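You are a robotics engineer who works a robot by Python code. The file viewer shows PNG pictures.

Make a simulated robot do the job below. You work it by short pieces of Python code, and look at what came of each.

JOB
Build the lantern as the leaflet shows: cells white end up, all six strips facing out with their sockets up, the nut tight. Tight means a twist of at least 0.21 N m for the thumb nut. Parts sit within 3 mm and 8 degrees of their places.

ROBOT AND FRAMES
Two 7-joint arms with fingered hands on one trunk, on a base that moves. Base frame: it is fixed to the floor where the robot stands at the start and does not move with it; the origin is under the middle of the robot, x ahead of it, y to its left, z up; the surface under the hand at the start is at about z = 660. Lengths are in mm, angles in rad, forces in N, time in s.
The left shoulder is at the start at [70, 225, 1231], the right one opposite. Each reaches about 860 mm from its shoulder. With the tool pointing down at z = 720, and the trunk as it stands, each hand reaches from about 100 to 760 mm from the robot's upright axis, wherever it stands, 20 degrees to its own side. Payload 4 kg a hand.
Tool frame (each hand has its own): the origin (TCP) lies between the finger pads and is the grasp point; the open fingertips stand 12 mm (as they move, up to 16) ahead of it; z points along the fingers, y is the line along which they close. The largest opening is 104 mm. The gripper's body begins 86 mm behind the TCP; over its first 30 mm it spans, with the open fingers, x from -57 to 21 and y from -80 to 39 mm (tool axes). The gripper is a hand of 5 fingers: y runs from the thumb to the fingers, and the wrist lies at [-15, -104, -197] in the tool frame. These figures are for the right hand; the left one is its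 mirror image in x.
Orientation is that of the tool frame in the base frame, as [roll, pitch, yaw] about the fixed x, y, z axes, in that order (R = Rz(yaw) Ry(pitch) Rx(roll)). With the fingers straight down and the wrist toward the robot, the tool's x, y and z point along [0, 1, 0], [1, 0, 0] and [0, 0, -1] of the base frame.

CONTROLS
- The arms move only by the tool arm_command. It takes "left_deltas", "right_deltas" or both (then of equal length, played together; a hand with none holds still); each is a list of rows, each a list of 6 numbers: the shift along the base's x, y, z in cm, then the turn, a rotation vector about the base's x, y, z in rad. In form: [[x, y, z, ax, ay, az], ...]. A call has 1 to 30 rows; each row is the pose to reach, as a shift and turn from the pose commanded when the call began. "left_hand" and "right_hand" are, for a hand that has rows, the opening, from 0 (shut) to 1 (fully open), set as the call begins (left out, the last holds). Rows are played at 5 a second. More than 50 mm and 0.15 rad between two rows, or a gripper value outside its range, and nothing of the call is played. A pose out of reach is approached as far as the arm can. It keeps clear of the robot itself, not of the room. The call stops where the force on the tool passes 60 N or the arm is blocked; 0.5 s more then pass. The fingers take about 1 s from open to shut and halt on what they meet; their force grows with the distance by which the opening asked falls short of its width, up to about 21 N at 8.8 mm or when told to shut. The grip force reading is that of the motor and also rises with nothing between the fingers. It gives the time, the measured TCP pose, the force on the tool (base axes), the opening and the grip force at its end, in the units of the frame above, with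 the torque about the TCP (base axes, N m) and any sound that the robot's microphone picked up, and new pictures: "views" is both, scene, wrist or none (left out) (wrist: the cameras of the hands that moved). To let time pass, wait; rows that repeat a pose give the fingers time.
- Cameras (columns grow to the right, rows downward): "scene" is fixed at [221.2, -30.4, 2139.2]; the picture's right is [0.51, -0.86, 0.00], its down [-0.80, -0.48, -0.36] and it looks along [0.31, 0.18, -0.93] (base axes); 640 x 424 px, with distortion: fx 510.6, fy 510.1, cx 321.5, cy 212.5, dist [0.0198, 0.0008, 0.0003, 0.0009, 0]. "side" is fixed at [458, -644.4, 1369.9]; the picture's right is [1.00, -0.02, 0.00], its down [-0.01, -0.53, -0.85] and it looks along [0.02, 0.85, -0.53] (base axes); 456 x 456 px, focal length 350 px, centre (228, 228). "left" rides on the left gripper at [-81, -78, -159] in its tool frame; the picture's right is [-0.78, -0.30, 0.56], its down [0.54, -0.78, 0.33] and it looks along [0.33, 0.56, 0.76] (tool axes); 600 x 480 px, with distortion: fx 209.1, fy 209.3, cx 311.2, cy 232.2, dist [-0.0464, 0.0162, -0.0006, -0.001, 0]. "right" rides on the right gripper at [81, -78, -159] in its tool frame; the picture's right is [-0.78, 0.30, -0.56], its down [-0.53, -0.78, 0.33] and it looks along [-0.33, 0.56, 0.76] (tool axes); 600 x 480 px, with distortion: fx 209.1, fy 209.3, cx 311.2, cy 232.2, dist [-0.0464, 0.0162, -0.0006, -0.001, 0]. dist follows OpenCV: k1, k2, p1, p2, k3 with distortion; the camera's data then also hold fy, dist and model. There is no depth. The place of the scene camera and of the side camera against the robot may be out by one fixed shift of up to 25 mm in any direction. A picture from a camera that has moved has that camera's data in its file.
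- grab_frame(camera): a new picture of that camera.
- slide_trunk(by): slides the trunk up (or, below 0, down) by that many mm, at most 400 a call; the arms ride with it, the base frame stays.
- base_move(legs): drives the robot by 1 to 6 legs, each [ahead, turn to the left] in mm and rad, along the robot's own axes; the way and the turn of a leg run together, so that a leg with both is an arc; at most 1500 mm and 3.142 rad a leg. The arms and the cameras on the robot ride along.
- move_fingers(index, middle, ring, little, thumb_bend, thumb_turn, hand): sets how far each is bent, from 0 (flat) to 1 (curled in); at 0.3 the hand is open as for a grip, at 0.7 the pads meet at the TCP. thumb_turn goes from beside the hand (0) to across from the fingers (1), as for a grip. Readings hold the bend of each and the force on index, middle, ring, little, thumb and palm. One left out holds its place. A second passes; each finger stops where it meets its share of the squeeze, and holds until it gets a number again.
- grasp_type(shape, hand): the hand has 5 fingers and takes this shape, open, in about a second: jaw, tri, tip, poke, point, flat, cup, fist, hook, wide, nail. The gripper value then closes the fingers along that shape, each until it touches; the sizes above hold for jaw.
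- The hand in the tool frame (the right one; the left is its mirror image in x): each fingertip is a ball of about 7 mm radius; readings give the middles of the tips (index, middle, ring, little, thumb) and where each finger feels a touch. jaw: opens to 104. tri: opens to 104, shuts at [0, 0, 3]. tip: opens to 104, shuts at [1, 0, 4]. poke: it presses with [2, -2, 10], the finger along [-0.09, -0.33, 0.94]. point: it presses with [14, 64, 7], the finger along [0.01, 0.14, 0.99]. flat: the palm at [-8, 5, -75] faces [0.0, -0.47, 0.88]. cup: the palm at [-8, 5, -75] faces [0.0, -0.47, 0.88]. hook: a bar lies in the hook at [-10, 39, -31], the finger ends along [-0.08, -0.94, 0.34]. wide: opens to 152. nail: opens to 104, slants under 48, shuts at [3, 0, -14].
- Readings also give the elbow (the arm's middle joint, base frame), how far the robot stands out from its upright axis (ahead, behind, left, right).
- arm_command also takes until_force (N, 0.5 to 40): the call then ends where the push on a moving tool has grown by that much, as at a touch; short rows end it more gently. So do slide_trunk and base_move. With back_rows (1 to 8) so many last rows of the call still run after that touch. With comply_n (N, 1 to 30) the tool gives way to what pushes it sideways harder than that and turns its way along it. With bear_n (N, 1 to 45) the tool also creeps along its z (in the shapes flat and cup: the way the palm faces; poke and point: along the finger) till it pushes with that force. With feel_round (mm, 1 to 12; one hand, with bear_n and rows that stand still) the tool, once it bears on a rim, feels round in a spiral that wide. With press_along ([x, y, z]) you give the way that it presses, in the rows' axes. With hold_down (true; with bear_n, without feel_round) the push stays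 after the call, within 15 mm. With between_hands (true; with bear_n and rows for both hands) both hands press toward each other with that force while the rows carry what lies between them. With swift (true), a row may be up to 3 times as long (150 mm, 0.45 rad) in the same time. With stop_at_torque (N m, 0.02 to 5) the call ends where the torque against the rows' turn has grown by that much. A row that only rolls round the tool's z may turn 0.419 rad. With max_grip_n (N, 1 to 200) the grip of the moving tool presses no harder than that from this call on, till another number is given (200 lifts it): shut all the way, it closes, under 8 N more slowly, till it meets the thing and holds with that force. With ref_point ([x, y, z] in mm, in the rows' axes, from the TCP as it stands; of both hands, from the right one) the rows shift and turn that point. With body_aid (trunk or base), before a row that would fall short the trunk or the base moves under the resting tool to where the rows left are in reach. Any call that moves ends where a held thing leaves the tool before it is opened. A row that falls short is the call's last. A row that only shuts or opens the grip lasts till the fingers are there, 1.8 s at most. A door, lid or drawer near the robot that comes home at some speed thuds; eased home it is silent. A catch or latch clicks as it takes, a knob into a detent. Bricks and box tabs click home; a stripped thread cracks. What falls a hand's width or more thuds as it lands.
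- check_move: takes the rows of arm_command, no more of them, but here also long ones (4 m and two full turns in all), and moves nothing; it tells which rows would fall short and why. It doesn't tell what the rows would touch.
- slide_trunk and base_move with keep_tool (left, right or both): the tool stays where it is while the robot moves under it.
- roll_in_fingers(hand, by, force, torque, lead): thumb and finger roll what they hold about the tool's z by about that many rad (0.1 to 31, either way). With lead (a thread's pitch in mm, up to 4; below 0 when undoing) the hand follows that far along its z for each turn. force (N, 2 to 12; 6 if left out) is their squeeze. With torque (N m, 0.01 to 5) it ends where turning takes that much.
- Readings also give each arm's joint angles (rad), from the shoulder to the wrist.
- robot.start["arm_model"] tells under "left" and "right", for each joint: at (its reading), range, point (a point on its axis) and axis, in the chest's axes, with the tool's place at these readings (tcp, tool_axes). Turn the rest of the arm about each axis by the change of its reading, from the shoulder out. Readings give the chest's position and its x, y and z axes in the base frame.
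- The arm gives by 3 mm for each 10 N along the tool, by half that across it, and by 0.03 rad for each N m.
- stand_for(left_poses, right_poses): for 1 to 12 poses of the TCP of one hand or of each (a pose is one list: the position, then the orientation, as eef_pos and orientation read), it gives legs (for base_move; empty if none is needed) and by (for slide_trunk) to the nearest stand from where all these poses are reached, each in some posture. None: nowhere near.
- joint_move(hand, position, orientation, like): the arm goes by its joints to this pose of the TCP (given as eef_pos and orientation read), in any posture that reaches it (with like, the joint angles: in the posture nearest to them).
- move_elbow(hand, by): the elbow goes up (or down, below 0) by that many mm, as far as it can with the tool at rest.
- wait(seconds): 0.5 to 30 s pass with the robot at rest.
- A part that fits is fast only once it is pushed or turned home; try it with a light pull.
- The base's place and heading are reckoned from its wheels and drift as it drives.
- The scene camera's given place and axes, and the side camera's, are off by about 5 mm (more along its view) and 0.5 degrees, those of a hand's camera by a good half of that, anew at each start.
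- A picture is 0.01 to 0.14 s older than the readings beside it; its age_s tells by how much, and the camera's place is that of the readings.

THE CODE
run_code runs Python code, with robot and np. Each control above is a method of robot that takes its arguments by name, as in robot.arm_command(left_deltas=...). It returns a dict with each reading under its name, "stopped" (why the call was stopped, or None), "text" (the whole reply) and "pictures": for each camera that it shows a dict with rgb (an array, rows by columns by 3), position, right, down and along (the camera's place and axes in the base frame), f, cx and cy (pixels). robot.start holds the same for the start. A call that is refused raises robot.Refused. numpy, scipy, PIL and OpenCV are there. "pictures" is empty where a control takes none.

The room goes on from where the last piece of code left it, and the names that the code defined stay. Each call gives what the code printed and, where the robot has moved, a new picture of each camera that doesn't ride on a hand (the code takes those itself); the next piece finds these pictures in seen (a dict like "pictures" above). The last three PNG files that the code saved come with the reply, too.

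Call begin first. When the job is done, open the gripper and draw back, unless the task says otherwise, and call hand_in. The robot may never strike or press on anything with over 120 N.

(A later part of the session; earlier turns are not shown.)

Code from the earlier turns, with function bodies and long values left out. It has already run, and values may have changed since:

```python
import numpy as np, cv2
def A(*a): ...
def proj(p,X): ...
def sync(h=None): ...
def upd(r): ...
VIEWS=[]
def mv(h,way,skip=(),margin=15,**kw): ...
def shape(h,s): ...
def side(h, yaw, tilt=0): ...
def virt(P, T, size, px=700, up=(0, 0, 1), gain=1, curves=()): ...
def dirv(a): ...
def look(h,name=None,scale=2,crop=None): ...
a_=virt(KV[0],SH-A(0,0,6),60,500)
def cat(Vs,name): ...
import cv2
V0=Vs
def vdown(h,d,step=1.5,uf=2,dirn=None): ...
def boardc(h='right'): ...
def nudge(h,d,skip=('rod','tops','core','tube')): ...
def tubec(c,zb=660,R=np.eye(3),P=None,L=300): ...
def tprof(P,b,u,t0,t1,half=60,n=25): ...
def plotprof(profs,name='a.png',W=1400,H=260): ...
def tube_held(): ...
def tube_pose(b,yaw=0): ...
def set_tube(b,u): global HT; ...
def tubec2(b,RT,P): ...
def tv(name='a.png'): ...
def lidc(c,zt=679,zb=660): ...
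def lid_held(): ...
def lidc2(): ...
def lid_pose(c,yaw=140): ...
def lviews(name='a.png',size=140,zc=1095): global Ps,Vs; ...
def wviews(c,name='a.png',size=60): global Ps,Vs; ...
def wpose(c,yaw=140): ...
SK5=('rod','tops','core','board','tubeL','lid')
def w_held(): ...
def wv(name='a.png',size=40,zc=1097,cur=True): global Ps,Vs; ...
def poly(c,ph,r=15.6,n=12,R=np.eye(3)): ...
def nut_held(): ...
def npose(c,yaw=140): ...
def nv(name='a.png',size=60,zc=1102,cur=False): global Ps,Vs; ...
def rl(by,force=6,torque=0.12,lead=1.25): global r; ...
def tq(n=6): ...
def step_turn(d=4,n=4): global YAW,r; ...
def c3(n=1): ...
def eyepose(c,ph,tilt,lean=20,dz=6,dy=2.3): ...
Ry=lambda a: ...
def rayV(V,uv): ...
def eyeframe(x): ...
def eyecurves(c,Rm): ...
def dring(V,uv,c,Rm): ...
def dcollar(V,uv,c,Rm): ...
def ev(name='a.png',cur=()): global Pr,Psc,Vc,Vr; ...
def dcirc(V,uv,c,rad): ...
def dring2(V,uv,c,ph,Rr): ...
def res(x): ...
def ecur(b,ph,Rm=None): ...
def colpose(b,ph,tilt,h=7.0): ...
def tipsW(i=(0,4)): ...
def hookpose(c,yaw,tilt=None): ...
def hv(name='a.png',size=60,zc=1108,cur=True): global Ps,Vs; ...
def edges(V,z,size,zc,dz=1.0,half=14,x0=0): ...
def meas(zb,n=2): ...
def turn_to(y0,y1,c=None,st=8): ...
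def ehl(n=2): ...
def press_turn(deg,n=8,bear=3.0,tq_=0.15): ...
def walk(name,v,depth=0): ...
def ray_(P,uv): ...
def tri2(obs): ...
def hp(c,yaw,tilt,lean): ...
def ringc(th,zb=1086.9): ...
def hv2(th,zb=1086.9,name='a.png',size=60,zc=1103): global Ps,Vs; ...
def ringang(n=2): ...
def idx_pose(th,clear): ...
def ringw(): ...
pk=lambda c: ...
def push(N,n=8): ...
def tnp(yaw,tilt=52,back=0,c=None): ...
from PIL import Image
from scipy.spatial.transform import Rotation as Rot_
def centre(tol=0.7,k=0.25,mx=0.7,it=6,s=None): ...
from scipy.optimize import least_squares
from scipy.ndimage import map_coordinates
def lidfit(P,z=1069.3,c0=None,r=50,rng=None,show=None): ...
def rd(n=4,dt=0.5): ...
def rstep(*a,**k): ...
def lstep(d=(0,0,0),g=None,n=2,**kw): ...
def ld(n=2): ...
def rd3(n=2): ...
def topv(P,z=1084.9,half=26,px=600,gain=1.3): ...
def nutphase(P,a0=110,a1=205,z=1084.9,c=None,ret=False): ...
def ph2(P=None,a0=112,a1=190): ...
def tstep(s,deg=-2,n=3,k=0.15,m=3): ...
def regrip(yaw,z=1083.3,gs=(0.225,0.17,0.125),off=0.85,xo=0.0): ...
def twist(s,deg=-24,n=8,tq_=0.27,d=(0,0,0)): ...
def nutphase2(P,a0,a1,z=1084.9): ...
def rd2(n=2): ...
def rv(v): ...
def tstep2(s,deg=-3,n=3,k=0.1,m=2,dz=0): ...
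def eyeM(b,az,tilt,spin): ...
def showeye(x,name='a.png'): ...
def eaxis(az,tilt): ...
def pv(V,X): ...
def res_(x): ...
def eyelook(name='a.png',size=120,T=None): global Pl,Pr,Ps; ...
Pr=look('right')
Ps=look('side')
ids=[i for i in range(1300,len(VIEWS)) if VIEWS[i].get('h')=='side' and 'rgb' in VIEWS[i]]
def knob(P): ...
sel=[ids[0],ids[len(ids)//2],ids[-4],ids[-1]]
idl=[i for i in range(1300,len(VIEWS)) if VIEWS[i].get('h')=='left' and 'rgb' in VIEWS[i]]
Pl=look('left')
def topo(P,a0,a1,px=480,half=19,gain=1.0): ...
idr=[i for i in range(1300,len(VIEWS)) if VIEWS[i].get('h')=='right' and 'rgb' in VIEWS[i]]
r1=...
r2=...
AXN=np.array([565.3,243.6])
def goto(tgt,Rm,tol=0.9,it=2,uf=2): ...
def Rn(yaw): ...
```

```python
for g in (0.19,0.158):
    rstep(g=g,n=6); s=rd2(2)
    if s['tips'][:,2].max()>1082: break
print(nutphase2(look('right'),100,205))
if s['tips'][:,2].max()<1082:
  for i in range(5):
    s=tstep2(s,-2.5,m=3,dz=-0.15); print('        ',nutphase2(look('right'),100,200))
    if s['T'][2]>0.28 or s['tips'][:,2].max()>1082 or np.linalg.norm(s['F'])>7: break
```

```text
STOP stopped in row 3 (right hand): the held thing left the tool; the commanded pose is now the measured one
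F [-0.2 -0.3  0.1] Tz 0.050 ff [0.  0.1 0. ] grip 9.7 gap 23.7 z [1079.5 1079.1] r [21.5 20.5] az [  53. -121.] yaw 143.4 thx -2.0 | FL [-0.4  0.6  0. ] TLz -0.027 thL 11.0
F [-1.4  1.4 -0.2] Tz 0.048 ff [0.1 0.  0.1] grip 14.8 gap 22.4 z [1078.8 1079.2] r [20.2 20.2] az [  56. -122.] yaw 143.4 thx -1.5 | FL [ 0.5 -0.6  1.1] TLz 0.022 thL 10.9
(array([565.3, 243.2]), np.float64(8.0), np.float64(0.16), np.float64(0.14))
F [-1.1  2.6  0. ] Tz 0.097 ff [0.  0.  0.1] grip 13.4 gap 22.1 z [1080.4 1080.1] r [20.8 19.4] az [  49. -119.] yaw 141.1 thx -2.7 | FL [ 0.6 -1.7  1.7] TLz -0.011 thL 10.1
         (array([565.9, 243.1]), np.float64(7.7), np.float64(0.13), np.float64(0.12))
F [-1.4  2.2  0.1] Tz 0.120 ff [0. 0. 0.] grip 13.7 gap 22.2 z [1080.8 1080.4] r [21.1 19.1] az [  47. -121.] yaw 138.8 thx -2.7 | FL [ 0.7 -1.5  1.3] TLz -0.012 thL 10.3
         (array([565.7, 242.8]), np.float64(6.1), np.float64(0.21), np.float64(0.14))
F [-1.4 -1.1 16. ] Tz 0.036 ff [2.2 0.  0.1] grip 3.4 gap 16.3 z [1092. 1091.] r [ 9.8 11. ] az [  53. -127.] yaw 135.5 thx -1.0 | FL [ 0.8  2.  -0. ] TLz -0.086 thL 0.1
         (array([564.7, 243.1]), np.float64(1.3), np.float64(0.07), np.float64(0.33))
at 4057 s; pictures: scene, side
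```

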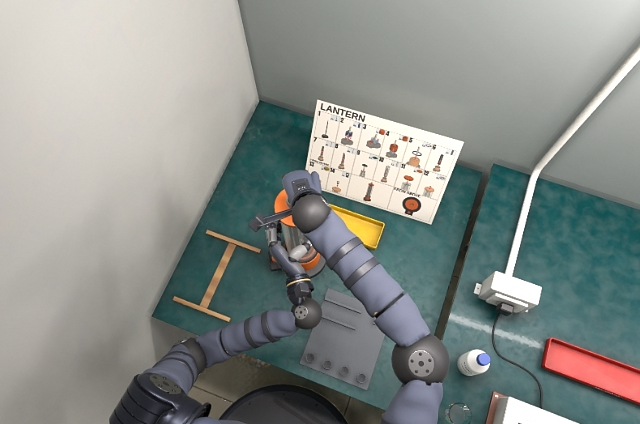

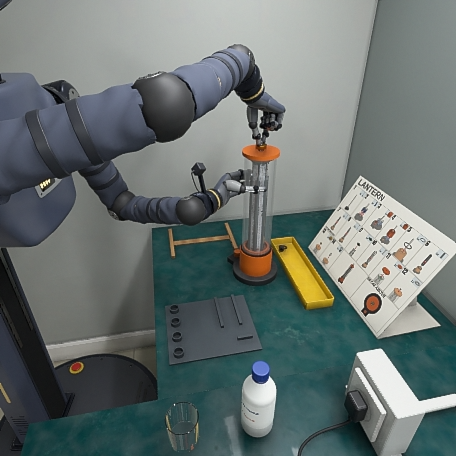

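```python
def unpop():
    for i in range(7):
        s=rd2(1)
        if s['F'][2]<3: break
        rstep((0,0,3.0),n=3)
    rstep(g=0.42,n=6); rstep((0,0,12),n=4); sync('right')
def phview(n=2):
    sync('right'); mv('right',[(A([*AXN,1125]),side('right',150,90))],skip=SK5)
    out=[]
    for i in range(n):
        P=look('right'); out.append(nutphase3(P))
    print('phase',out); return P
def nutphase3(P,z=1084.9):
    # whole rim: near side top edge, far side silhouette
    im=P['rgb'].astype(float); ch=im[...,1]/(im[...,0]+5)
    c=AXN.copy()
    for it in range(3):
        an=np.arange(0,360,1.5); rr=np.arange(12.5,17.5,0.05); R_=[];Wt=[]
        for a in np.radians(an):
            X=np.c_[c[0]+rr*np.cos(a),c[1]+rr*np.sin(a),np.full(len(rr),z)]
            uv=proj(P,X)[:,:2]; v=map_coordinates(ch,[uv[:,1],uv[:,0]],order=3)
            g=-np.gradient(cv2.GaussianBlur(v[:,None],(0,0),6)[:,0]); Wt.append(g.max()); g=np.clip(g-0.3*g.max(),0,None)+1e-12
            R_.append((g*rr).sum()/g.sum())
        R_=np.array(R_); t=np.radians(an)
        M=np.c_[np.cos(t),np.sin(t),np.cos(12*t),np.sin(12*t),np.ones_like(t),np.cos(2*t),np.sin(2*t),np.cos(3*t),np.sin(3*t)]
        f=least_squares(lambda x:M@x-(R_-14.7),np.zeros(9),loss='soft_l1',f_scale=0.15); x=f.x; c=c+x[:2]
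    return [*c.round(1),round(np.degrees(np.arctan2(x[3],x[2]))/12%30,1),round(np.hypot(x[2],x[3]),2),round(np.median(abs(f.fun)),2)]
print('before',nutphase3(VIEWS[1378]))
unpop(); P=phview()
Image.fromarray(np.hstack([topo(VIEWS[1378],100,270),topo(P,100,270)])).save('a.png')
F,r=ld(1)
```

```text
before [np.float64(564.7), np.float64(243.9), np.float64(8.9), np.float64(0.14), np.float64(0.07)]
F [-1.  -1.6 15.7] Tz -0.000 ff [1.1 0.  0. ] grip 2.7 gap 18.2 z [1091.4 1090.9] r [10.8 11.3] az [  52. -127.] yaw 135.7 thx -1.0 | FL [1.2 2.6 0.2] TLz -0.134 thL 0.1
F [-1.3 -3.  10.9] Tz 0.060 ff [0.5 0.1 0.1] grip 6.4 gap 19.0 z [1091.1 1091.6] r [11.4 11.7] az [  54. -129.] yaw 135.7 thx -0.6 | FL [ 0.5  3.  -0.2] TLz -0.125 thL 0.1
F [0.4 0.7 7.8] Tz -0.009 ff [0.1 0.  0.1] grip 1.2 gap 16.9 z [1091.9 1091.6] r [10.7 11.7] az [  48. -127.] yaw 135.6 thx 0.3 | FL [-1.2  1.4  0.3] TLz -0.105 thL 0.1
STOP stopped in row 1 (right hand): the held thing left the tool; the commanded pose is now the measured one
F [ 0.4 -0.4  0.7] Tz -0.000 ff [0.  0.1 0.4] grip 0.0 gap 16.9 z [1091.  1090.5] r [16.4 15.6] az [  43. -127.] yaw 135.6 thx -0.2 | FL [-2.2  1.4  0. ] TLz 0.006 thL 9.0
R t=4067 p [566.4, 243.9, 1123.4] F [0.1, -0.4, 0.8] T [-0.02, 0.02, 0.0] gap 44.0 grip 0.0 ff [0.0, 0.0, 0.0, 0.1, 0.0, 0.0]  
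phase [[np.float64(564.6), np.float64(243.6), np.float64(3.2), np.float64(0.16), np.float64(0.11)], [np.float64(564.7), np.float64(243.6), np.float64(3.4), np.float64(0.15), np.float64(0.1)]]
L F [-1.3  1.   0.6] T [0.07 0.05 0.04] gap 77.2 grip 5.3 ff [3.8, 1.6, 1.3, 0.7, 6.0, 0.0] p [561.8, 243.7, 978.2] tips [[-6.0, 44.9, 3.8], [10.6, 46.2, 3.3], [0.0, -48.6, 3.0]]
at 4067 s; pictures: scene, side, a.png
```

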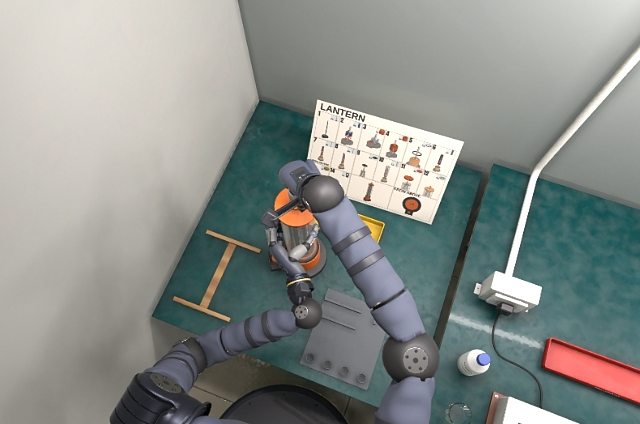

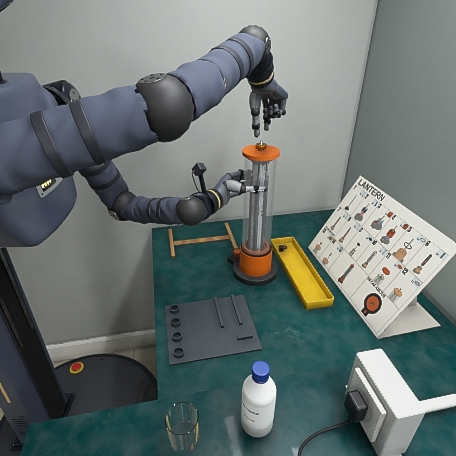

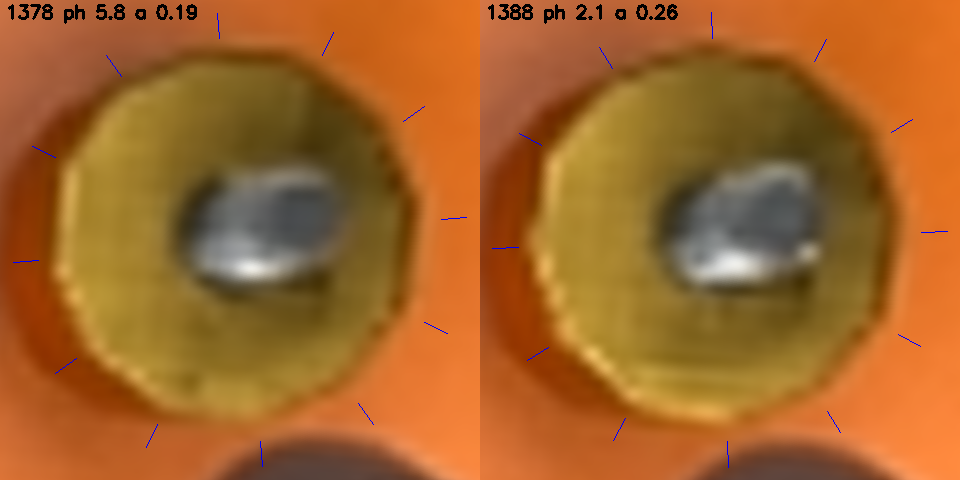

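```python
def knobpos(P):
    V=virt(P,A([525,295,690]),110,px=480); return cv2.cvtColor(V['rgb'],cv2.COLOR_RGB2GRAY).astype(np.float32),V
def shift_(a,b,box):
    x0,y0,x1,y1=box; W=np.eye(2,3,dtype=np.float32); m=np.zeros(a.shape,np.uint8); m[y0:y1,x0:x1]=1
    W[0,2]=x0; W[1,2]=y0
    _,W=cv2.findTransformECC(a[y0:y1,x0:x1],b,W,cv2.MOTION_TRANSLATION,(3,100,1e-6),None,9)
    return ((W[:,2]-[x0,y0])*110/480).round(2)
Ps=look('side'); a_,V0=knobpos(VIEWS[1322])
for i in [1330,1353,1362,1371,1379,Ps['id']]:
    b_,_=knobpos(VIEWS[i]); print(i,'tab',shift_(a_,b_,(20,215,125,370)),'knob',shift_(a_,b_,(110,160,200,270)),'housing',shift_(a_,b_,(215,170,470,470)))
print('per degree CW at the tab corner:',(pv(V0,A([565,244,683])+100*dirv(145-1))-pv(V0,A([565,244,683])+100*dirv(145)))*110/480)
Pl=look('left')
Image.fromarray(np.hstack([virt(P,A([*AXN,1040]),110,px=640,gain=1.6)['rgb'] for P in (VIEWS[1321],VIEWS[1355],Pl)])).save('b.png')
```

```text
Traceback (most recent call last):
  File "code718", line 8, in <module>
    Ps=look('side'); a_,V0=knobpos(VIEWS[1322])
                           ~~~~~~~^^^^^^^^^^^^^
  File "code718", line 2, in knobpos
    V=virt(P,A([525,295,690]),110,px=480); return cv2.cvtColor(V['rgb'],cv2.COLOR_RGB2GRAY).astype(np.float32),V
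  File "code36", line 4, in virt
    T=A(T); z=unit(T-P['position']); x=unit(np.cross(z,A(up))); y=np.cross(z,x)
                     ~^^^^^^^^^^^^
KeyError: 'position'
at 4067 s; pictures: none, as the robot has not moved
```

```python
ids=[i for i in range(1300,len(VIEWS)) if VIEWS[i].get('h')=='side' and 'rgb' in VIEWS[i]]; print(ids)
KB0,V0=knobpos(VIEWS[ids[0]])
for i in ids[1:]:
    b_,_=knobpos(VIEWS[i]); print(i,'tab',shift_(KB0,b_,(20,215,125,370)),'knob',shift_(KB0,b_,(110,160,200,270)),'housing',shift_(KB0,b_,(215,170,470,470)))
print('per degree CW at the tab corner:',(pv(V0,A([565,244,683])+100*dirv(145-1))-pv(V0,A([565,244,683])+100*dirv(145)))*110/480)
idl=[i for i in range(1300,len(VIEWS)) if VIEWS[i].get('h')=='left' and 'rgb' in VIEWS[i]]; print(idl)
Pl=look('left'); PL0=VIEWS[idl[0]]
Image.fromarray(np.hstack([virt(P,A([*AXN,1040]),110,px=640,gain=1.6)['rgb'] for P in (PL0,VIEWS[1355],Pl)])).save('b.png')
```

```text
[1350, 1353, 1359, 1362, 1367, 1371, 1374, 1375, 1379, 1389]
1353 tab [-0.08 -0.07] knob [0.02 0.  ] housing [ 0.22 -0.03]
1359 tab [-0.24 -0.09] knob [-0.19 -0.05] housing [ 0.12 -0.04]
1362 tab [-0.13 -0.1 ] knob [-0.14 -0.02] housing [ 0.1  -0.05]
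1367 tab [-0.26  0.24] knob [-0.12  0.09] housing [0.27 0.16]
1371 tab [-0.25  0.26] knob [-0.07  0.11] housing [0.29 0.17]
1374 tab [-0.32  0.29] knob [-0.04  0.09] housing [0.3  0.17]
1375 tab [-0.22  0.31] knob [-0.08  0.12] housing [0.3  0.12]
1379 tab [-0.19  0.22] knob [-0.1   0.12] housing [0.33 0.14]
1389 tab [-0.75  0.5 ] knob [-0.85  0.3 ] housing [0.34 0.19]
per degree CW at the tab corner: [ 0.948 -0.872]
[1331, 1333, 1336, 1338, 1340, 1346, 1349, 1352, 1355, 1358, 1361, 1365, 1370, 1373, 1380]
Traceback (most recent call last):
  File "code719", line 8, in <module>
    Image.fromarray(np.hstack([virt(P,A([*AXN,1040]),110,px=640,gain=1.6)['rgb'] for P in (PL0,VIEWS[1355],Pl)])).save('b.png')
                               ~~~~^^^^^^^^^^^^^^^^^^^^^^^^^^^^^^^^^^^^^^
  File "code36", line 4, in virt
    T=A(T); z=unit(T-P['position']); x=unit(np.cross(z,A(up))); y=np.cross(z,x)
                     ~^^^^^^^^^^^^
KeyError: 'position'
at 4067 s; pictures: none, as the robot has not moved
```

```python
r=shape('right','nail')
ims=[]
for g in (0.5,0.38,0.28,0.18):
    r=rstep(g=g,n=6); r=robot.wait(seconds=0.5); upd(r)
    print(g,r['right_finger_gap'],r['right_fingertips'],r['right_bend'])
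    if g in (0.38,0.18):
        Ps=look('side'); Pr=look('right'); ims+= [virt(Pr,A([*AXN,1130]),90,px=480,gain=1.3)['rgb'],virt(Ps,A([*AXN,1130]),90,px=480,gain=1.3)['rgb']]
Image.fromarray(np.hstack(ims)).save('a.png')
```

```text
0.5 52.0 [[-0.5, 33.1, -10.6], [-8.5, -3.7, -46.1], [-25.7, -7.0, -55.3], [-35.8, -8.4, -61.8], [-0.5, -33.9, -12.2]] [0.56, 0.93, 0.95, 0.96, 0.38, 1.0]
0.38 40.5 [[1.2, 26.5, -13.9], [-9.9, -4.0, -48.0], [-25.7, -7.0, -55.3], [-35.9, -7.9, -62.4], [1.1, -26.8, -14.5]] [0.64, 0.93, 0.95, 0.96, 0.44, 1.0]
0.28 29.5 [[2.5, 21.8, -14.2], [-9.9, -4.0, -48.0], [-25.7, -7.0, -55.3], [-35.9, -7.9, -62.4], [1.4, -22.1, -15.1]] [0.7, 0.93, 0.95, 0.96, 0.5, 1.0]
0.18 19.4 [[3.5, 17.4, -14.4], [-9.1, -4.2, -47.1], [-25.7, -7.0, -55.3], [-36.5, -8.1, -61.7], [1.2, -16.7, -16.2]] [0.72, 0.93, 0.95, 0.96, 0.5, 1.0]
at 4079 s; pictures: scene, side, a.png
```

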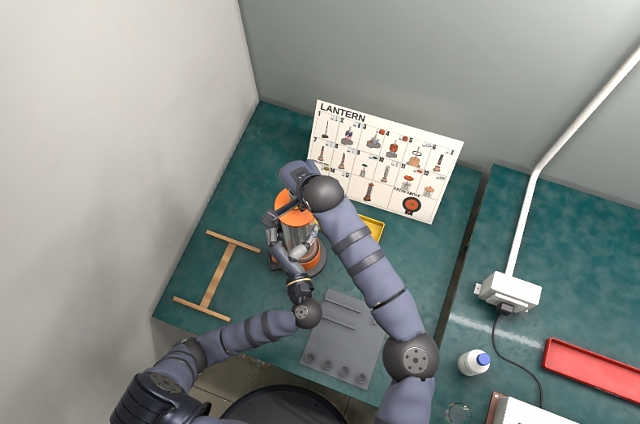

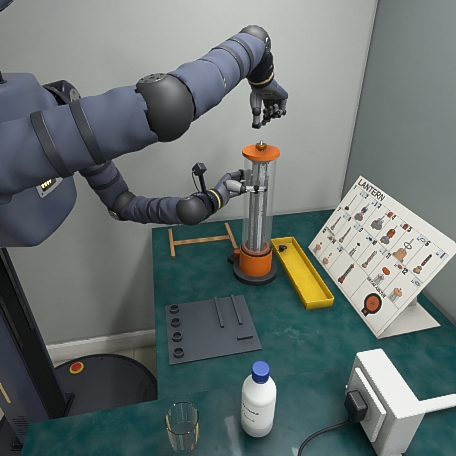

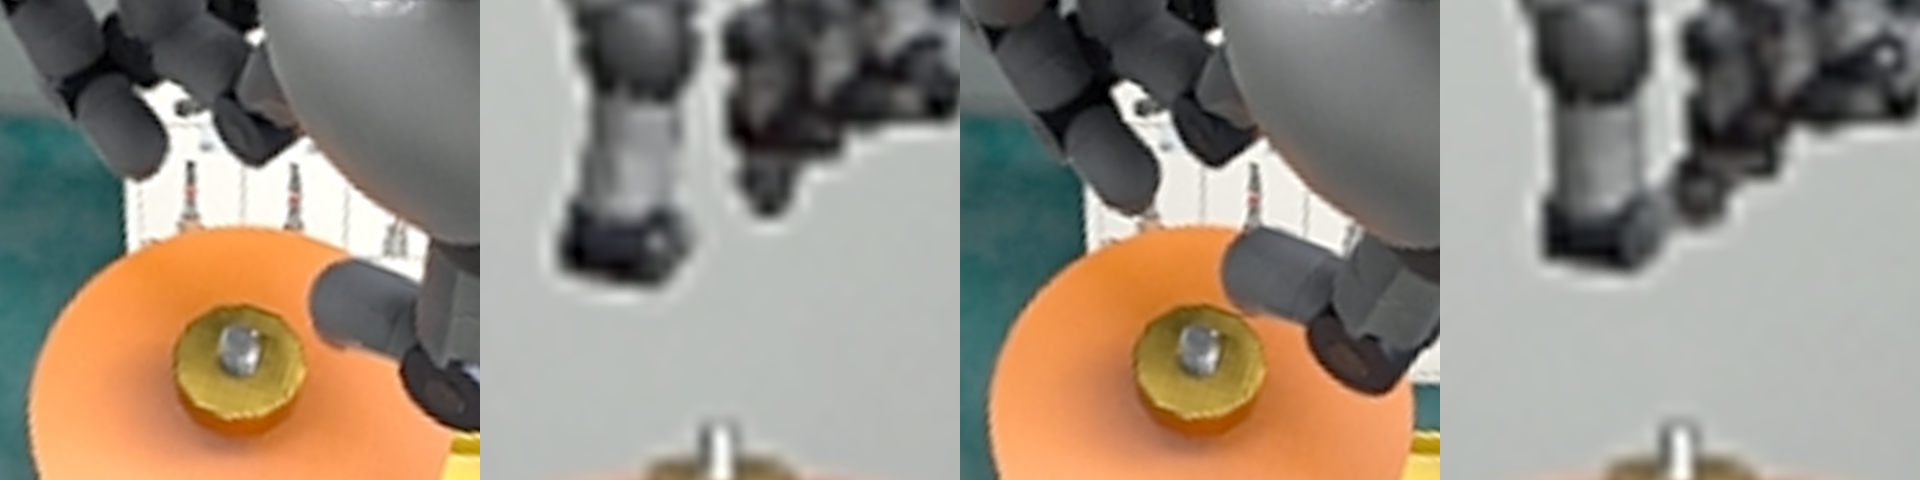

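```python
def lhold():
    lstep(g=0.8,n=5); F,r=ld(1)
    for i in range(3):
        if np.linalg.norm(F[:2])<0.9: break
        d=F[:2]/np.linalg.norm(F[:2])*min(1.0,0.3*np.linalg.norm(F[:2])); lstep((d[0],d[1],0),n=2); F,r=ld(1)
    lstep(g=0.755,n=5); lstep(g=0.72,n=5); F,r=ld(1); sync('left')
lhold()
rstep(g=0.42,n=6)
AXN=np.array([565.1,243.6])
def npose_(yaw,z):
    Rm=side('right',yaw,90); Rm=rv(-0.02*Rm[:,0])@Rm
    return np.array([*AXN,z])-Rm@np.array([2.0,0,-14.6]),Rm
s=goto(*npose_(158,1105),it=1)
s=goto(*npose_(158,1084),it=2)
r=rstep((0,0,-8),n=8,until_force=1.5); s=rd2(2)
Pr=look('right'); Pl=look('left'); Ps=look('side')
cat([virt(P,A([*AXN,1085]),110,px=640,gain=1.4) for P in (Pr,Pl,Ps)],'a.png')
```

```text
L F [-0.  -0.2 -0.1] T [0.01 0.02 0.02] gap 82.3 grip 0.0 ff [0.1, 0.0, 0.0, 0.0, 0.3, 0.0] p [562.4, 243.8, 978.9] tips [[-6.2, 48.6, 4.3], [11.1, 49.1, 3.6], [-0.2, -49.8, 2.2]]
L F [-0.4 -0.4 -0.1] T [ 0.06  0.01 -0.05] gap 81.3 grip 11.5 ff [5.7, 2.2, 2.4, 0.3, 11.0, 0.0] p [562.3, 243.7, 978.9] tips [[-6.1, 45.7, 3.5], [10.7, 46.7, 5.0], [0.1, -48.0, 3.3]]
F [-0.3 -0.1 -0.1] Tz -0.010 ff [0.  0.1 0.1] grip 0.1 gap 42.4 z [1136.6 1138.2] r [28.9 28.5] az [  59. -120.] yaw 150.2 thx 1.6 | FL [-0.2 -0.5 -0.1] TLz 0.071 thL 11.0
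F [0.  0.1 0.2] Tz -0.020 ff [0. 0. 0.] grip 0.1 gap 42.4 z [1104.4 1105.1] r [27.9 29.5] az [  65. -112.] yaw 157.7 thx 1.6 | FL [-0.6 -0.2  0.1] TLz -0.019 thL 10.6
F [0.4 0.  0.3] Tz 0.050 ff [0.1 0.  0.1] grip 0.0 gap 42.4 z [1104.4 1105.1] r [27.9 29.5] az [  65. -112.] yaw 157.7 thx 1.6 | FL [-0.3 -0.4  0.3] TLz -0.009 thL 10.7
F [-0.2  0.1  0. ] Tz -0.010 ff [0.1 0.  0. ] grip 0.0 gap 42.4 z [1084.6 1084.6] r [28.9 28.6] az [  64. -110.] yaw 158.1 thx 1.6 | FL [-0.3 -0.6  0.2] TLz -0.018 thL 10.8
F [0.  0.2 0. ] Tz -0.020 ff [0.  0.1 0.1] grip 0.2 gap 42.4 z [1083.4 1084.1] r [28.5 28.8] az [  67. -112.] yaw 158.3 thx 1.6 | FL [-1.  -0.3 -0.2] TLz -0.009 thL 10.7
STOP stopped in row 8 (right hand): the force on the tool changed by as much as was asked; the commanded pose now lies on the row's line, as far along as the tool got
F [ 0.3 -0.3  0.6] Tz 0.009 ff [0.  0.6 0. ] grip 0.1 gap 42.7 z [1076.7 1076.9] r [30.3 28.1] az [  68. -112.] yaw 158.3 thx 1.6 | FL [-0.1  0.4  0.3] TLz 0.009 thL 7.5
at 4096 s; pictures: scene, side, a.png
```

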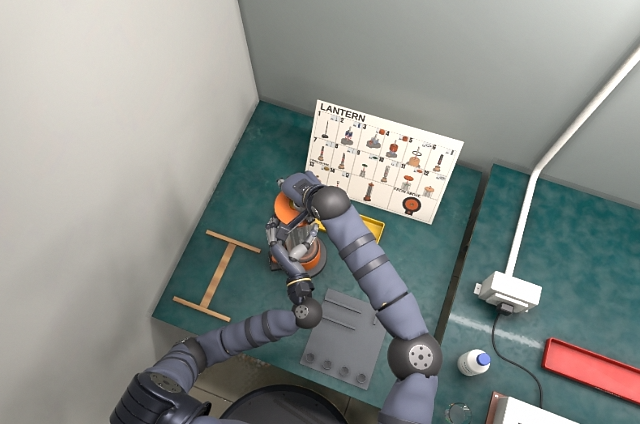

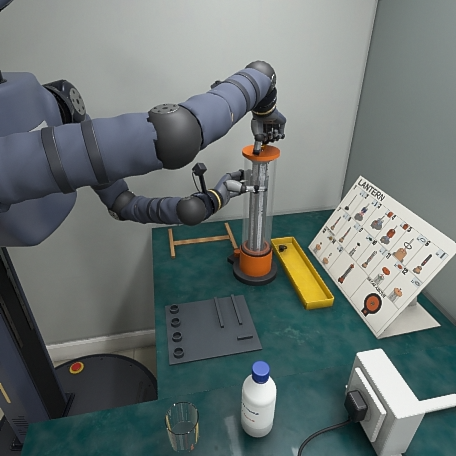

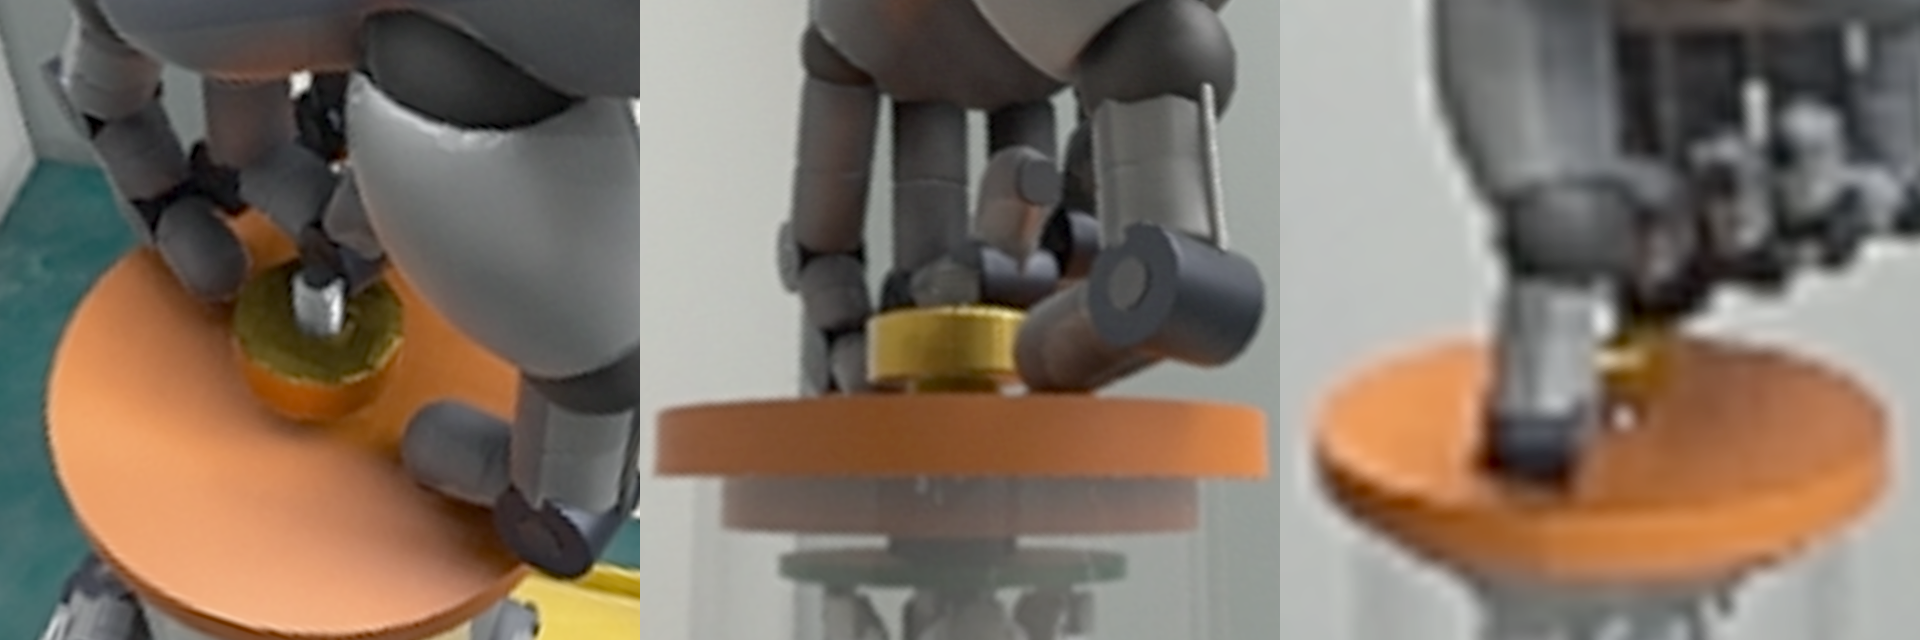

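```python
rstep((-0.3,-0.7,2.0),n=3); s=rd2(1)
for g in (0.31,0.27,0.235,0.2):
    rstep(g=g,n=6); s=rd2(2)
    if np.linalg.norm(s['F'])>4 or s['tips'][:,2].max()>1082.5: break
print(s['r']['right_fingertips'],s['r'].get('right_touch'))
Pr=look('right'); Pl=look('left')
print(nutphase2(Pr,100,215))
cat([virt(P,A([*AXN,1082]),80,px=640,gain=1.6) for P in (Pr,Pl)],'a.png')
```

```text
F [1.9 0.  0.2] Tz -0.048 ff [0.  1.8 0.1] grip 0.0 gap 42.8 z [1079.1 1079.5] r [28.  30.3] az [  69. -113.] yaw 158.3 thx 1.6 | FL [-0.4  0.2  0.7] TLz 0.049 thL 10.4
F [ 2.3 -0.4  1.1] Tz 0.011 ff [0.1 2.1 0. ] grip 0.0 gap 32.8 z [1078.5 1078.9] r [22.1 24.9] az [  70. -114.] yaw 158.1 thx 1.9 | FL [-0.8  0.6  0.3] TLz -0.006 thL 9.8
F [1.4 1.5 2.4] Tz 0.011 ff [0.  2.5 0. ] grip 0.0 gap 29.4 z [1078.1 1079.3] r [23.1 22.4] az [  72. -113.] yaw 158.1 thx 1.2 | FL [ 0.1  0.6 -0. ] TLz -0.047 thL 9.9
F [1. 0. 1.] Tz -0.023 ff [0. 0. 0.] grip 4.1 gap 27.8 z [1080.2 1081. ] r [20.  22.1] az [  75. -119.] yaw 158.1 thx 3.1 | FL [-0.6  1.3  0.1] TLz -0.018 thL 4.6
F [1.3 0.1 0.4] Tz -0.042 ff [0. 0. 0.] grip 13.5 gap 27.1 z [1079.6 1080.3] r [19.  20.8] az [  70. -117.] yaw 158.1 thx 2.7 | FL [-0.8  1.3 -0.1] TLz 0.027 thL 3.0
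[[1.2, 21.2, -14.1], [-9.3, -4.1, -51.8], [-24.5, -6.0, -59.5], [-36.5, -8.1, -65.0], [2.7, -18.5, -15.3]] None
(array([564. , 242.9]), np.float64(24.1), np.float64(0.33), np.float64(0.75))
at 4111 s; pictures: scene, side, a.png
```

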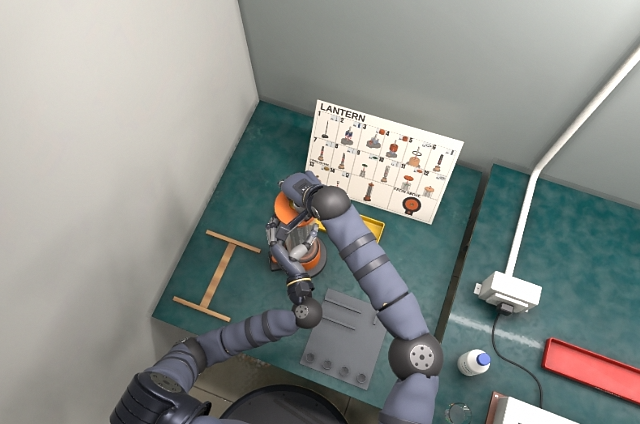

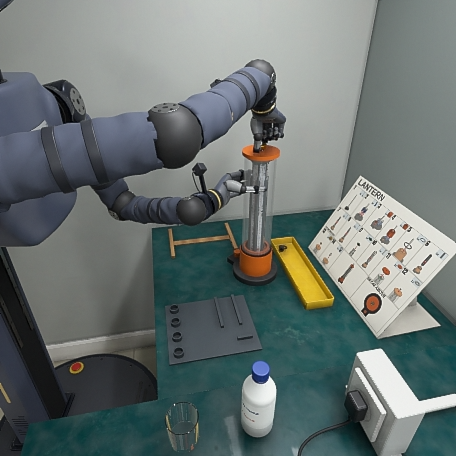

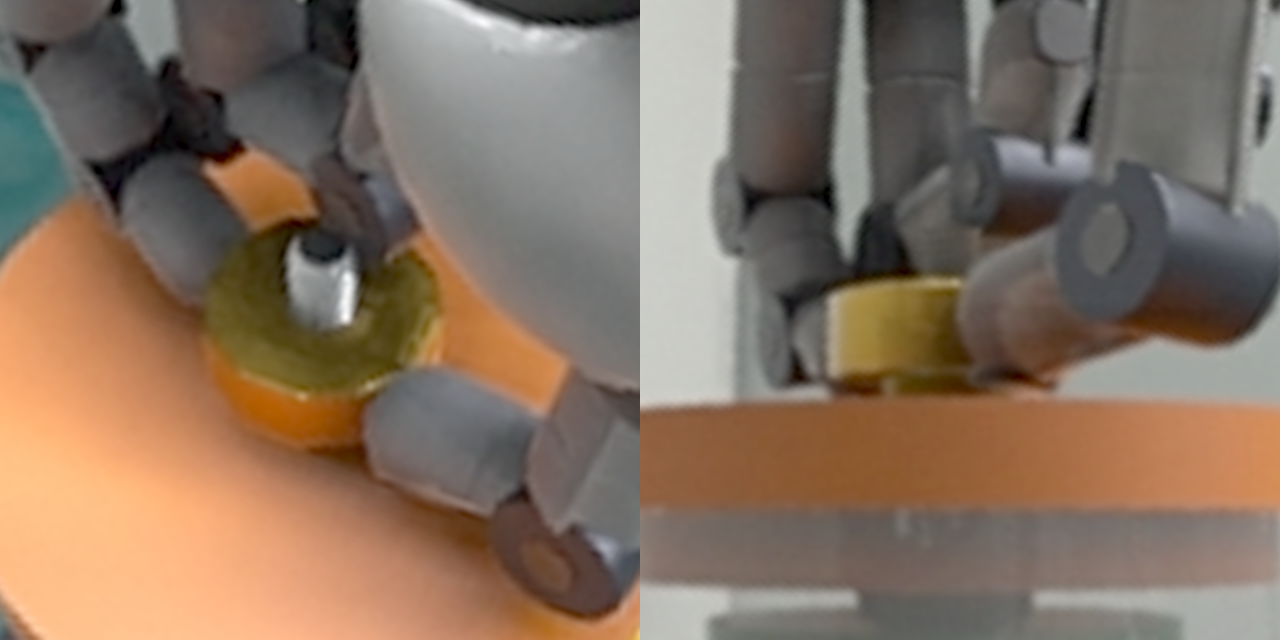

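```python
rstep((0.2,0,-0.6),n=2); rstep(g=0.168,n=6); s=rd2(2); F,r=ld(1)
def tips_ok(s): return s['tips'][:,2].max()<1083 and np.linalg.norm(s['F'])<8
if tips_ok(s):
  for i in range(4):
    s=tstep2(s,-3,m=3); print('        ',nutphase2(look('right'),115,205), 'Lgrip',s['r']['left_finger_force'])
    if s['T'][2]>0.28 or not tips_ok(s): break
```

```text
F [ 2.  -0.1  1. ] Tz -0.025 ff [0.  1.8 0. ] grip 20.4 gap 26.1 z [1077.9 1079.2] r [21.5 18.4] az [  71. -120.] yaw 158.1 thx 3.4 | FL [-0.6  1.3 -0.2] TLz 0.022 thL 3.4
L F [-1.5  0.6 -0.2] T [-0.01  0.01  0.05] gap 75.5 grip 4.7 ff [2.5, 1.5, 0.7, 0.6, 4.1, 0.0] p [562.1, 244.8, 977.9] tips [[-5.7, 44.2, 3.8], [11.8, 45.8, 3.2], [-0.2, -47.5, 3.5]]
F [0.9 2.2 0.3] Tz 0.009 ff [0. 0. 0.] grip 18.8 gap 25.3 z [1077.8 1078.4] r [21.1 19.5] az [  67. -119.] yaw 155.0 thx 2.3 | FL [-1.1  0.2  0.2] TLz 0.001 thL 2.7
         (array([565.3, 243.4]), np.float64(20.8), np.float64(0.16), np.float64(0.49)) Lgrip 1.9
F [1.1 0.1 0.2] Tz 0.016 ff [0. 0. 0.] grip 9.2 gap 25.7 z [1077.4 1079.3] r [21.  19.9] az [  66. -119.] yaw 152.2 thx 1.1 | FL [-1.   0.8  0. ] TLz 0.016 thL 5.1
         (array([565. , 243.6]), np.float64(10.4), np.float64(0.06), np.float64(0.62)) Lgrip 3.0
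F [1.3 1.1 0.5] Tz 0.064 ff [0. 0. 0.] grip 18.7 gap 25.3 z [1077.1 1078.1] r [20.3 19.9] az [  65. -122.] yaw 149.4 thx 1.1 | FL [-1.   1.  -0.3] TLz 0.012 thL 5.9
         (array([565.4, 244.3]), np.float64(17.3), np.float64(0.33), np.float64(0.3)) Lgrip 3.7
F [-0.9  0.6  0.2] Tz 0.090 ff [0.  0.1 0.1] grip 19.3 gap 25.1 z [1078.2 1078.4] r [19.5 20.8] az [  58. -121.] yaw 146.2 thx 1.1 | FL [-0.7  0.9 -0. ] TLz -0.015 thL 6.4
         (array([565.1, 243.1]), np.float64(12.0), np.float64(0.27), np.float64(0.18)) Lgrip 5.5
at 4126 s; pictures: scene, side
```

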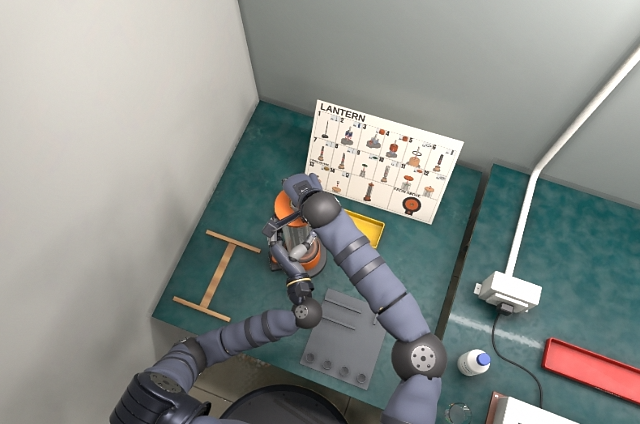

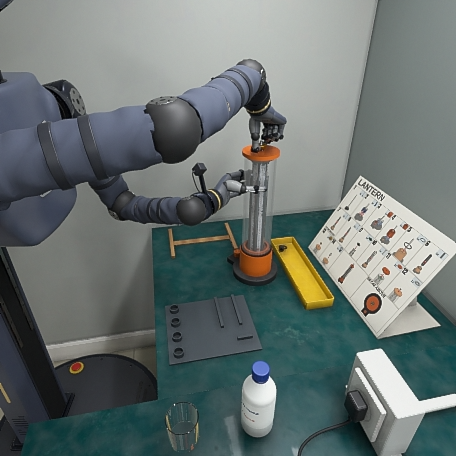

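```python
for i in range(5):
    s=tstep2(s,-3,m=3); print('        ',nutphase2(look('right'),105,200), 'Lgrip',s['r']['left_finger_force'])
    if s['T'][2]>0.28 or not tips_ok(s): break
b_,_=knobpos(look('side')); print('tab',shift_(KB0,b_,(20,215,125,370)),'housing',shift_(KB0,b_,(215,170,470,470)))
Pr=look('right'); Pl=look('left')
cat([virt(P,A([*AXN,1082]),80,px=640,gain=1.6) for P in (Pr,Pl)],'a.png')
```

```text
F [-0.7  0.1  0. ] Tz 0.126 ff [0. 0. 0.] grip 18.9 gap 25.3 z [1078.  1078.9] r [19.7 20.3] az [  56. -122.] yaw 143.3 thx 0.0 | FL [-0.5  0.7 -0.2] TLz -0.008 thL 4.4
         (array([564.7, 243.3]), np.float64(16.4), np.float64(0.13), np.float64(0.21)) Lgrip 2.6
F [1.5 1.3 0.5] Tz 0.151 ff [0.  0.  0.1] grip 18.7 gap 25.5 z [1077.7 1078. ] r [19.  21.1] az [  53. -122.] yaw 140.4 thx -0.9 | FL [-1.   0.5 -0.1] TLz -0.044 thL 4.6
         (array([565.1, 243.2]), np.float64(13.3), np.float64(0.23), np.float64(0.23)) Lgrip 4.1
F [-0.   0.8  4.3] Tz 0.038 ff [0.7 0.  0.3] grip 6.1 gap 20.1 z [1079.7 1081. ] r [17.2 16.6] az [  52. -134.] yaw 137.4 thx 2.1 | FL [-0.2 -0.5  0.3] TLz 0.002 thL 3.0
         (array([565.8, 242.6]), np.float64(1.5), np.float64(0.1), np.float64(0.18)) Lgrip 3.4
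F [-1.2  1.1  2.7] Tz 0.028 ff [0.3 0.  0.3] grip 5.1 gap 21.1 z [1078.9 1080.8] r [18.4 17.2] az [  55. -140.] yaw 134.4 thx 1.5 | FL [-0.8 -0.   0.3] TLz -0.026 thL 0.1
         (array([565.2, 243.2]), np.float64(0.7), np.float64(0.17), np.float64(0.23)) Lgrip 2.2
F [-2.4  0.6  3.1] Tz 0.023 ff [1.  0.1 0.4] grip 3.3 gap 20.9 z [1078.9 1081.3] r [18.5 18. ] az [  54. -142.] yaw 131.3 thx 0.6 | FL [-0.2 -0.4 -0. ] TLz 0.022 thL 1.9
         (array([565.2, 243.3]), np.float64(0.8), np.float64(0.22), np.float64(0.28)) Lgrip 6.4
tab [ 0.38 -0.12] housing [-0.58  0.41]
at 4142 s; pictures: scene, side, a.png
```

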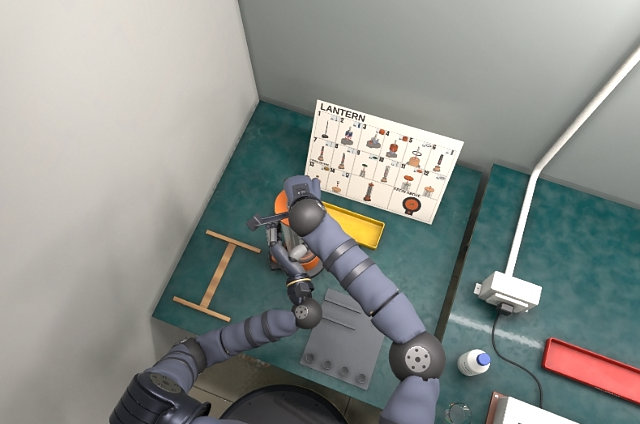

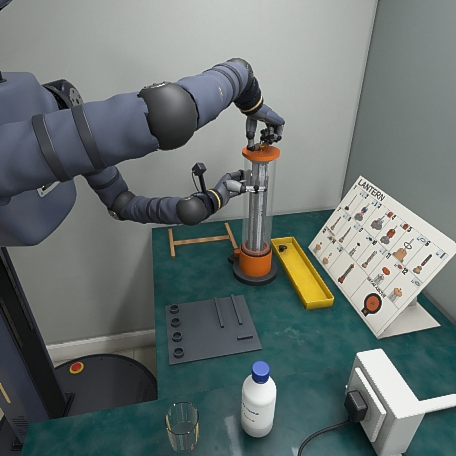

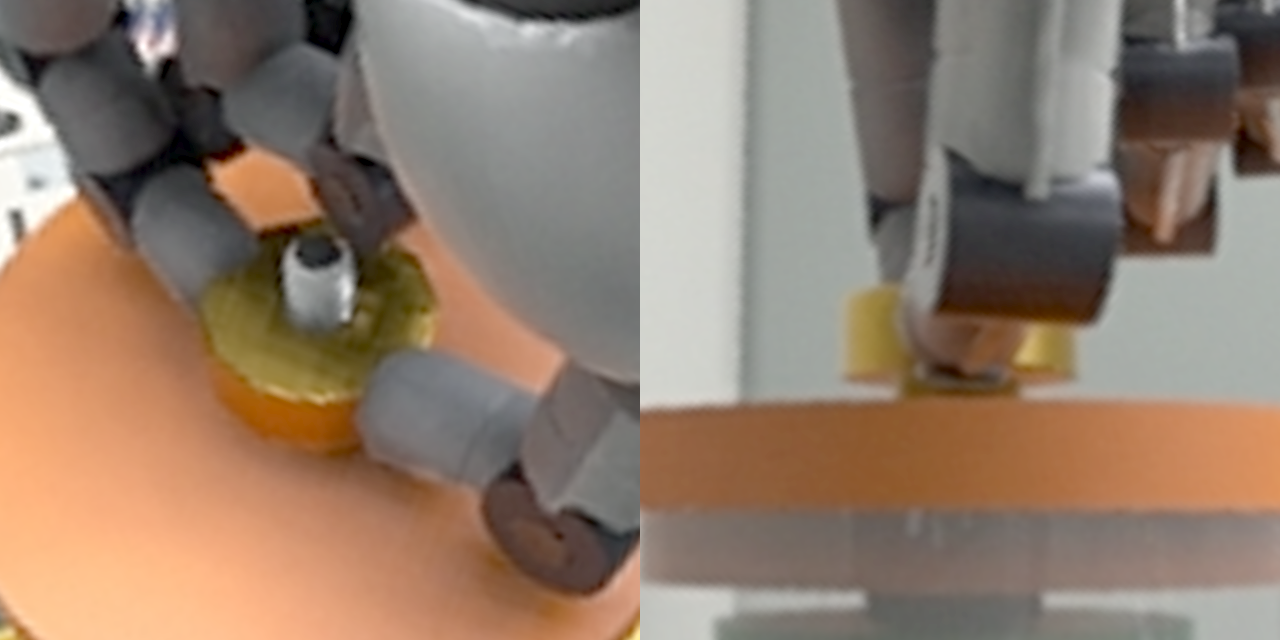

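```python
idr=[i for i in range(1385,len(VIEWS)) if VIEWS[i].get('h')=='right' and 'rgb' in VIEWS[i]]; print(idr)
def topo2(P,px=380,half=21,gain=1.5):
    u=np.linspace(-half,half,px); X,Y=np.meshgrid(u,-u)
    W=np.c_[AXN[0]+X.ravel(),AXN[1]+Y.ravel(),np.full(X.size,1084.9)]
    uv=proj(P,W)[:,:2].reshape(px,px,2).astype(np.float32)
    im=(cv2.remap(P['rgb'],uv[...,0],uv[...,1],cv2.INTER_CUBIC).astype(float)*gain).clip(0,255).astype(np.uint8)
    cv2.putText(im,f"{P.get('id')}",(5,18),0,0.6,(0,0,0),2); return im
sel=idr[-13:]; ims=[topo2(VIEWS[i]) for i in sel]; ims+= [np.zeros_like(ims[0])]*(15-len(ims))
Image.fromarray(np.vstack([np.hstack(ims[k:k+5]) for k in (0,5,10)])).save('a.png')
for i in sel: print(i,[float(x) for x in nutphase3(VIEWS[i])])
```

```text
[1385, 1386, 1387, 1388, 1392, 1394, 1395, 1398, 1400, 1401, 1402, 1403, 1404, 1405, 1406, 1407, 1408, 1410]
1394 [564.6, 243.5, 2.6, 0.14, 0.1]
1395 [565.0, 243.8, 3.9, 0.16, 0.19]
1398 [564.9, 243.1, 12.0, 0.26, 0.3]
1400 [564.7, 243.3, 12.1, 0.17, 0.21]
1401 [564.7, 243.5, 11.4, 0.16, 0.16]
1402 [564.7, 244.1, 9.1, 0.17, 0.23]
1403 [564.4, 243.6, 8.0, 0.12, 0.3]
1404 [564.1, 243.5, 29.7, 0.17, 0.29]
1405 [564.4, 243.6, 11.3, 0.13, 0.18]
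1406 [565.1, 243.6, 0.9, 0.06, 0.53]
1407 [564.2, 243.8, 0.9, 0.17, 0.39]
1408 [565.0, 244.3, 7.3, 0.21, 0.46]
1410 [564.4, 243.9, 13.3, 0.1, 0.51]
at 4142 s; pictures: a.png
```

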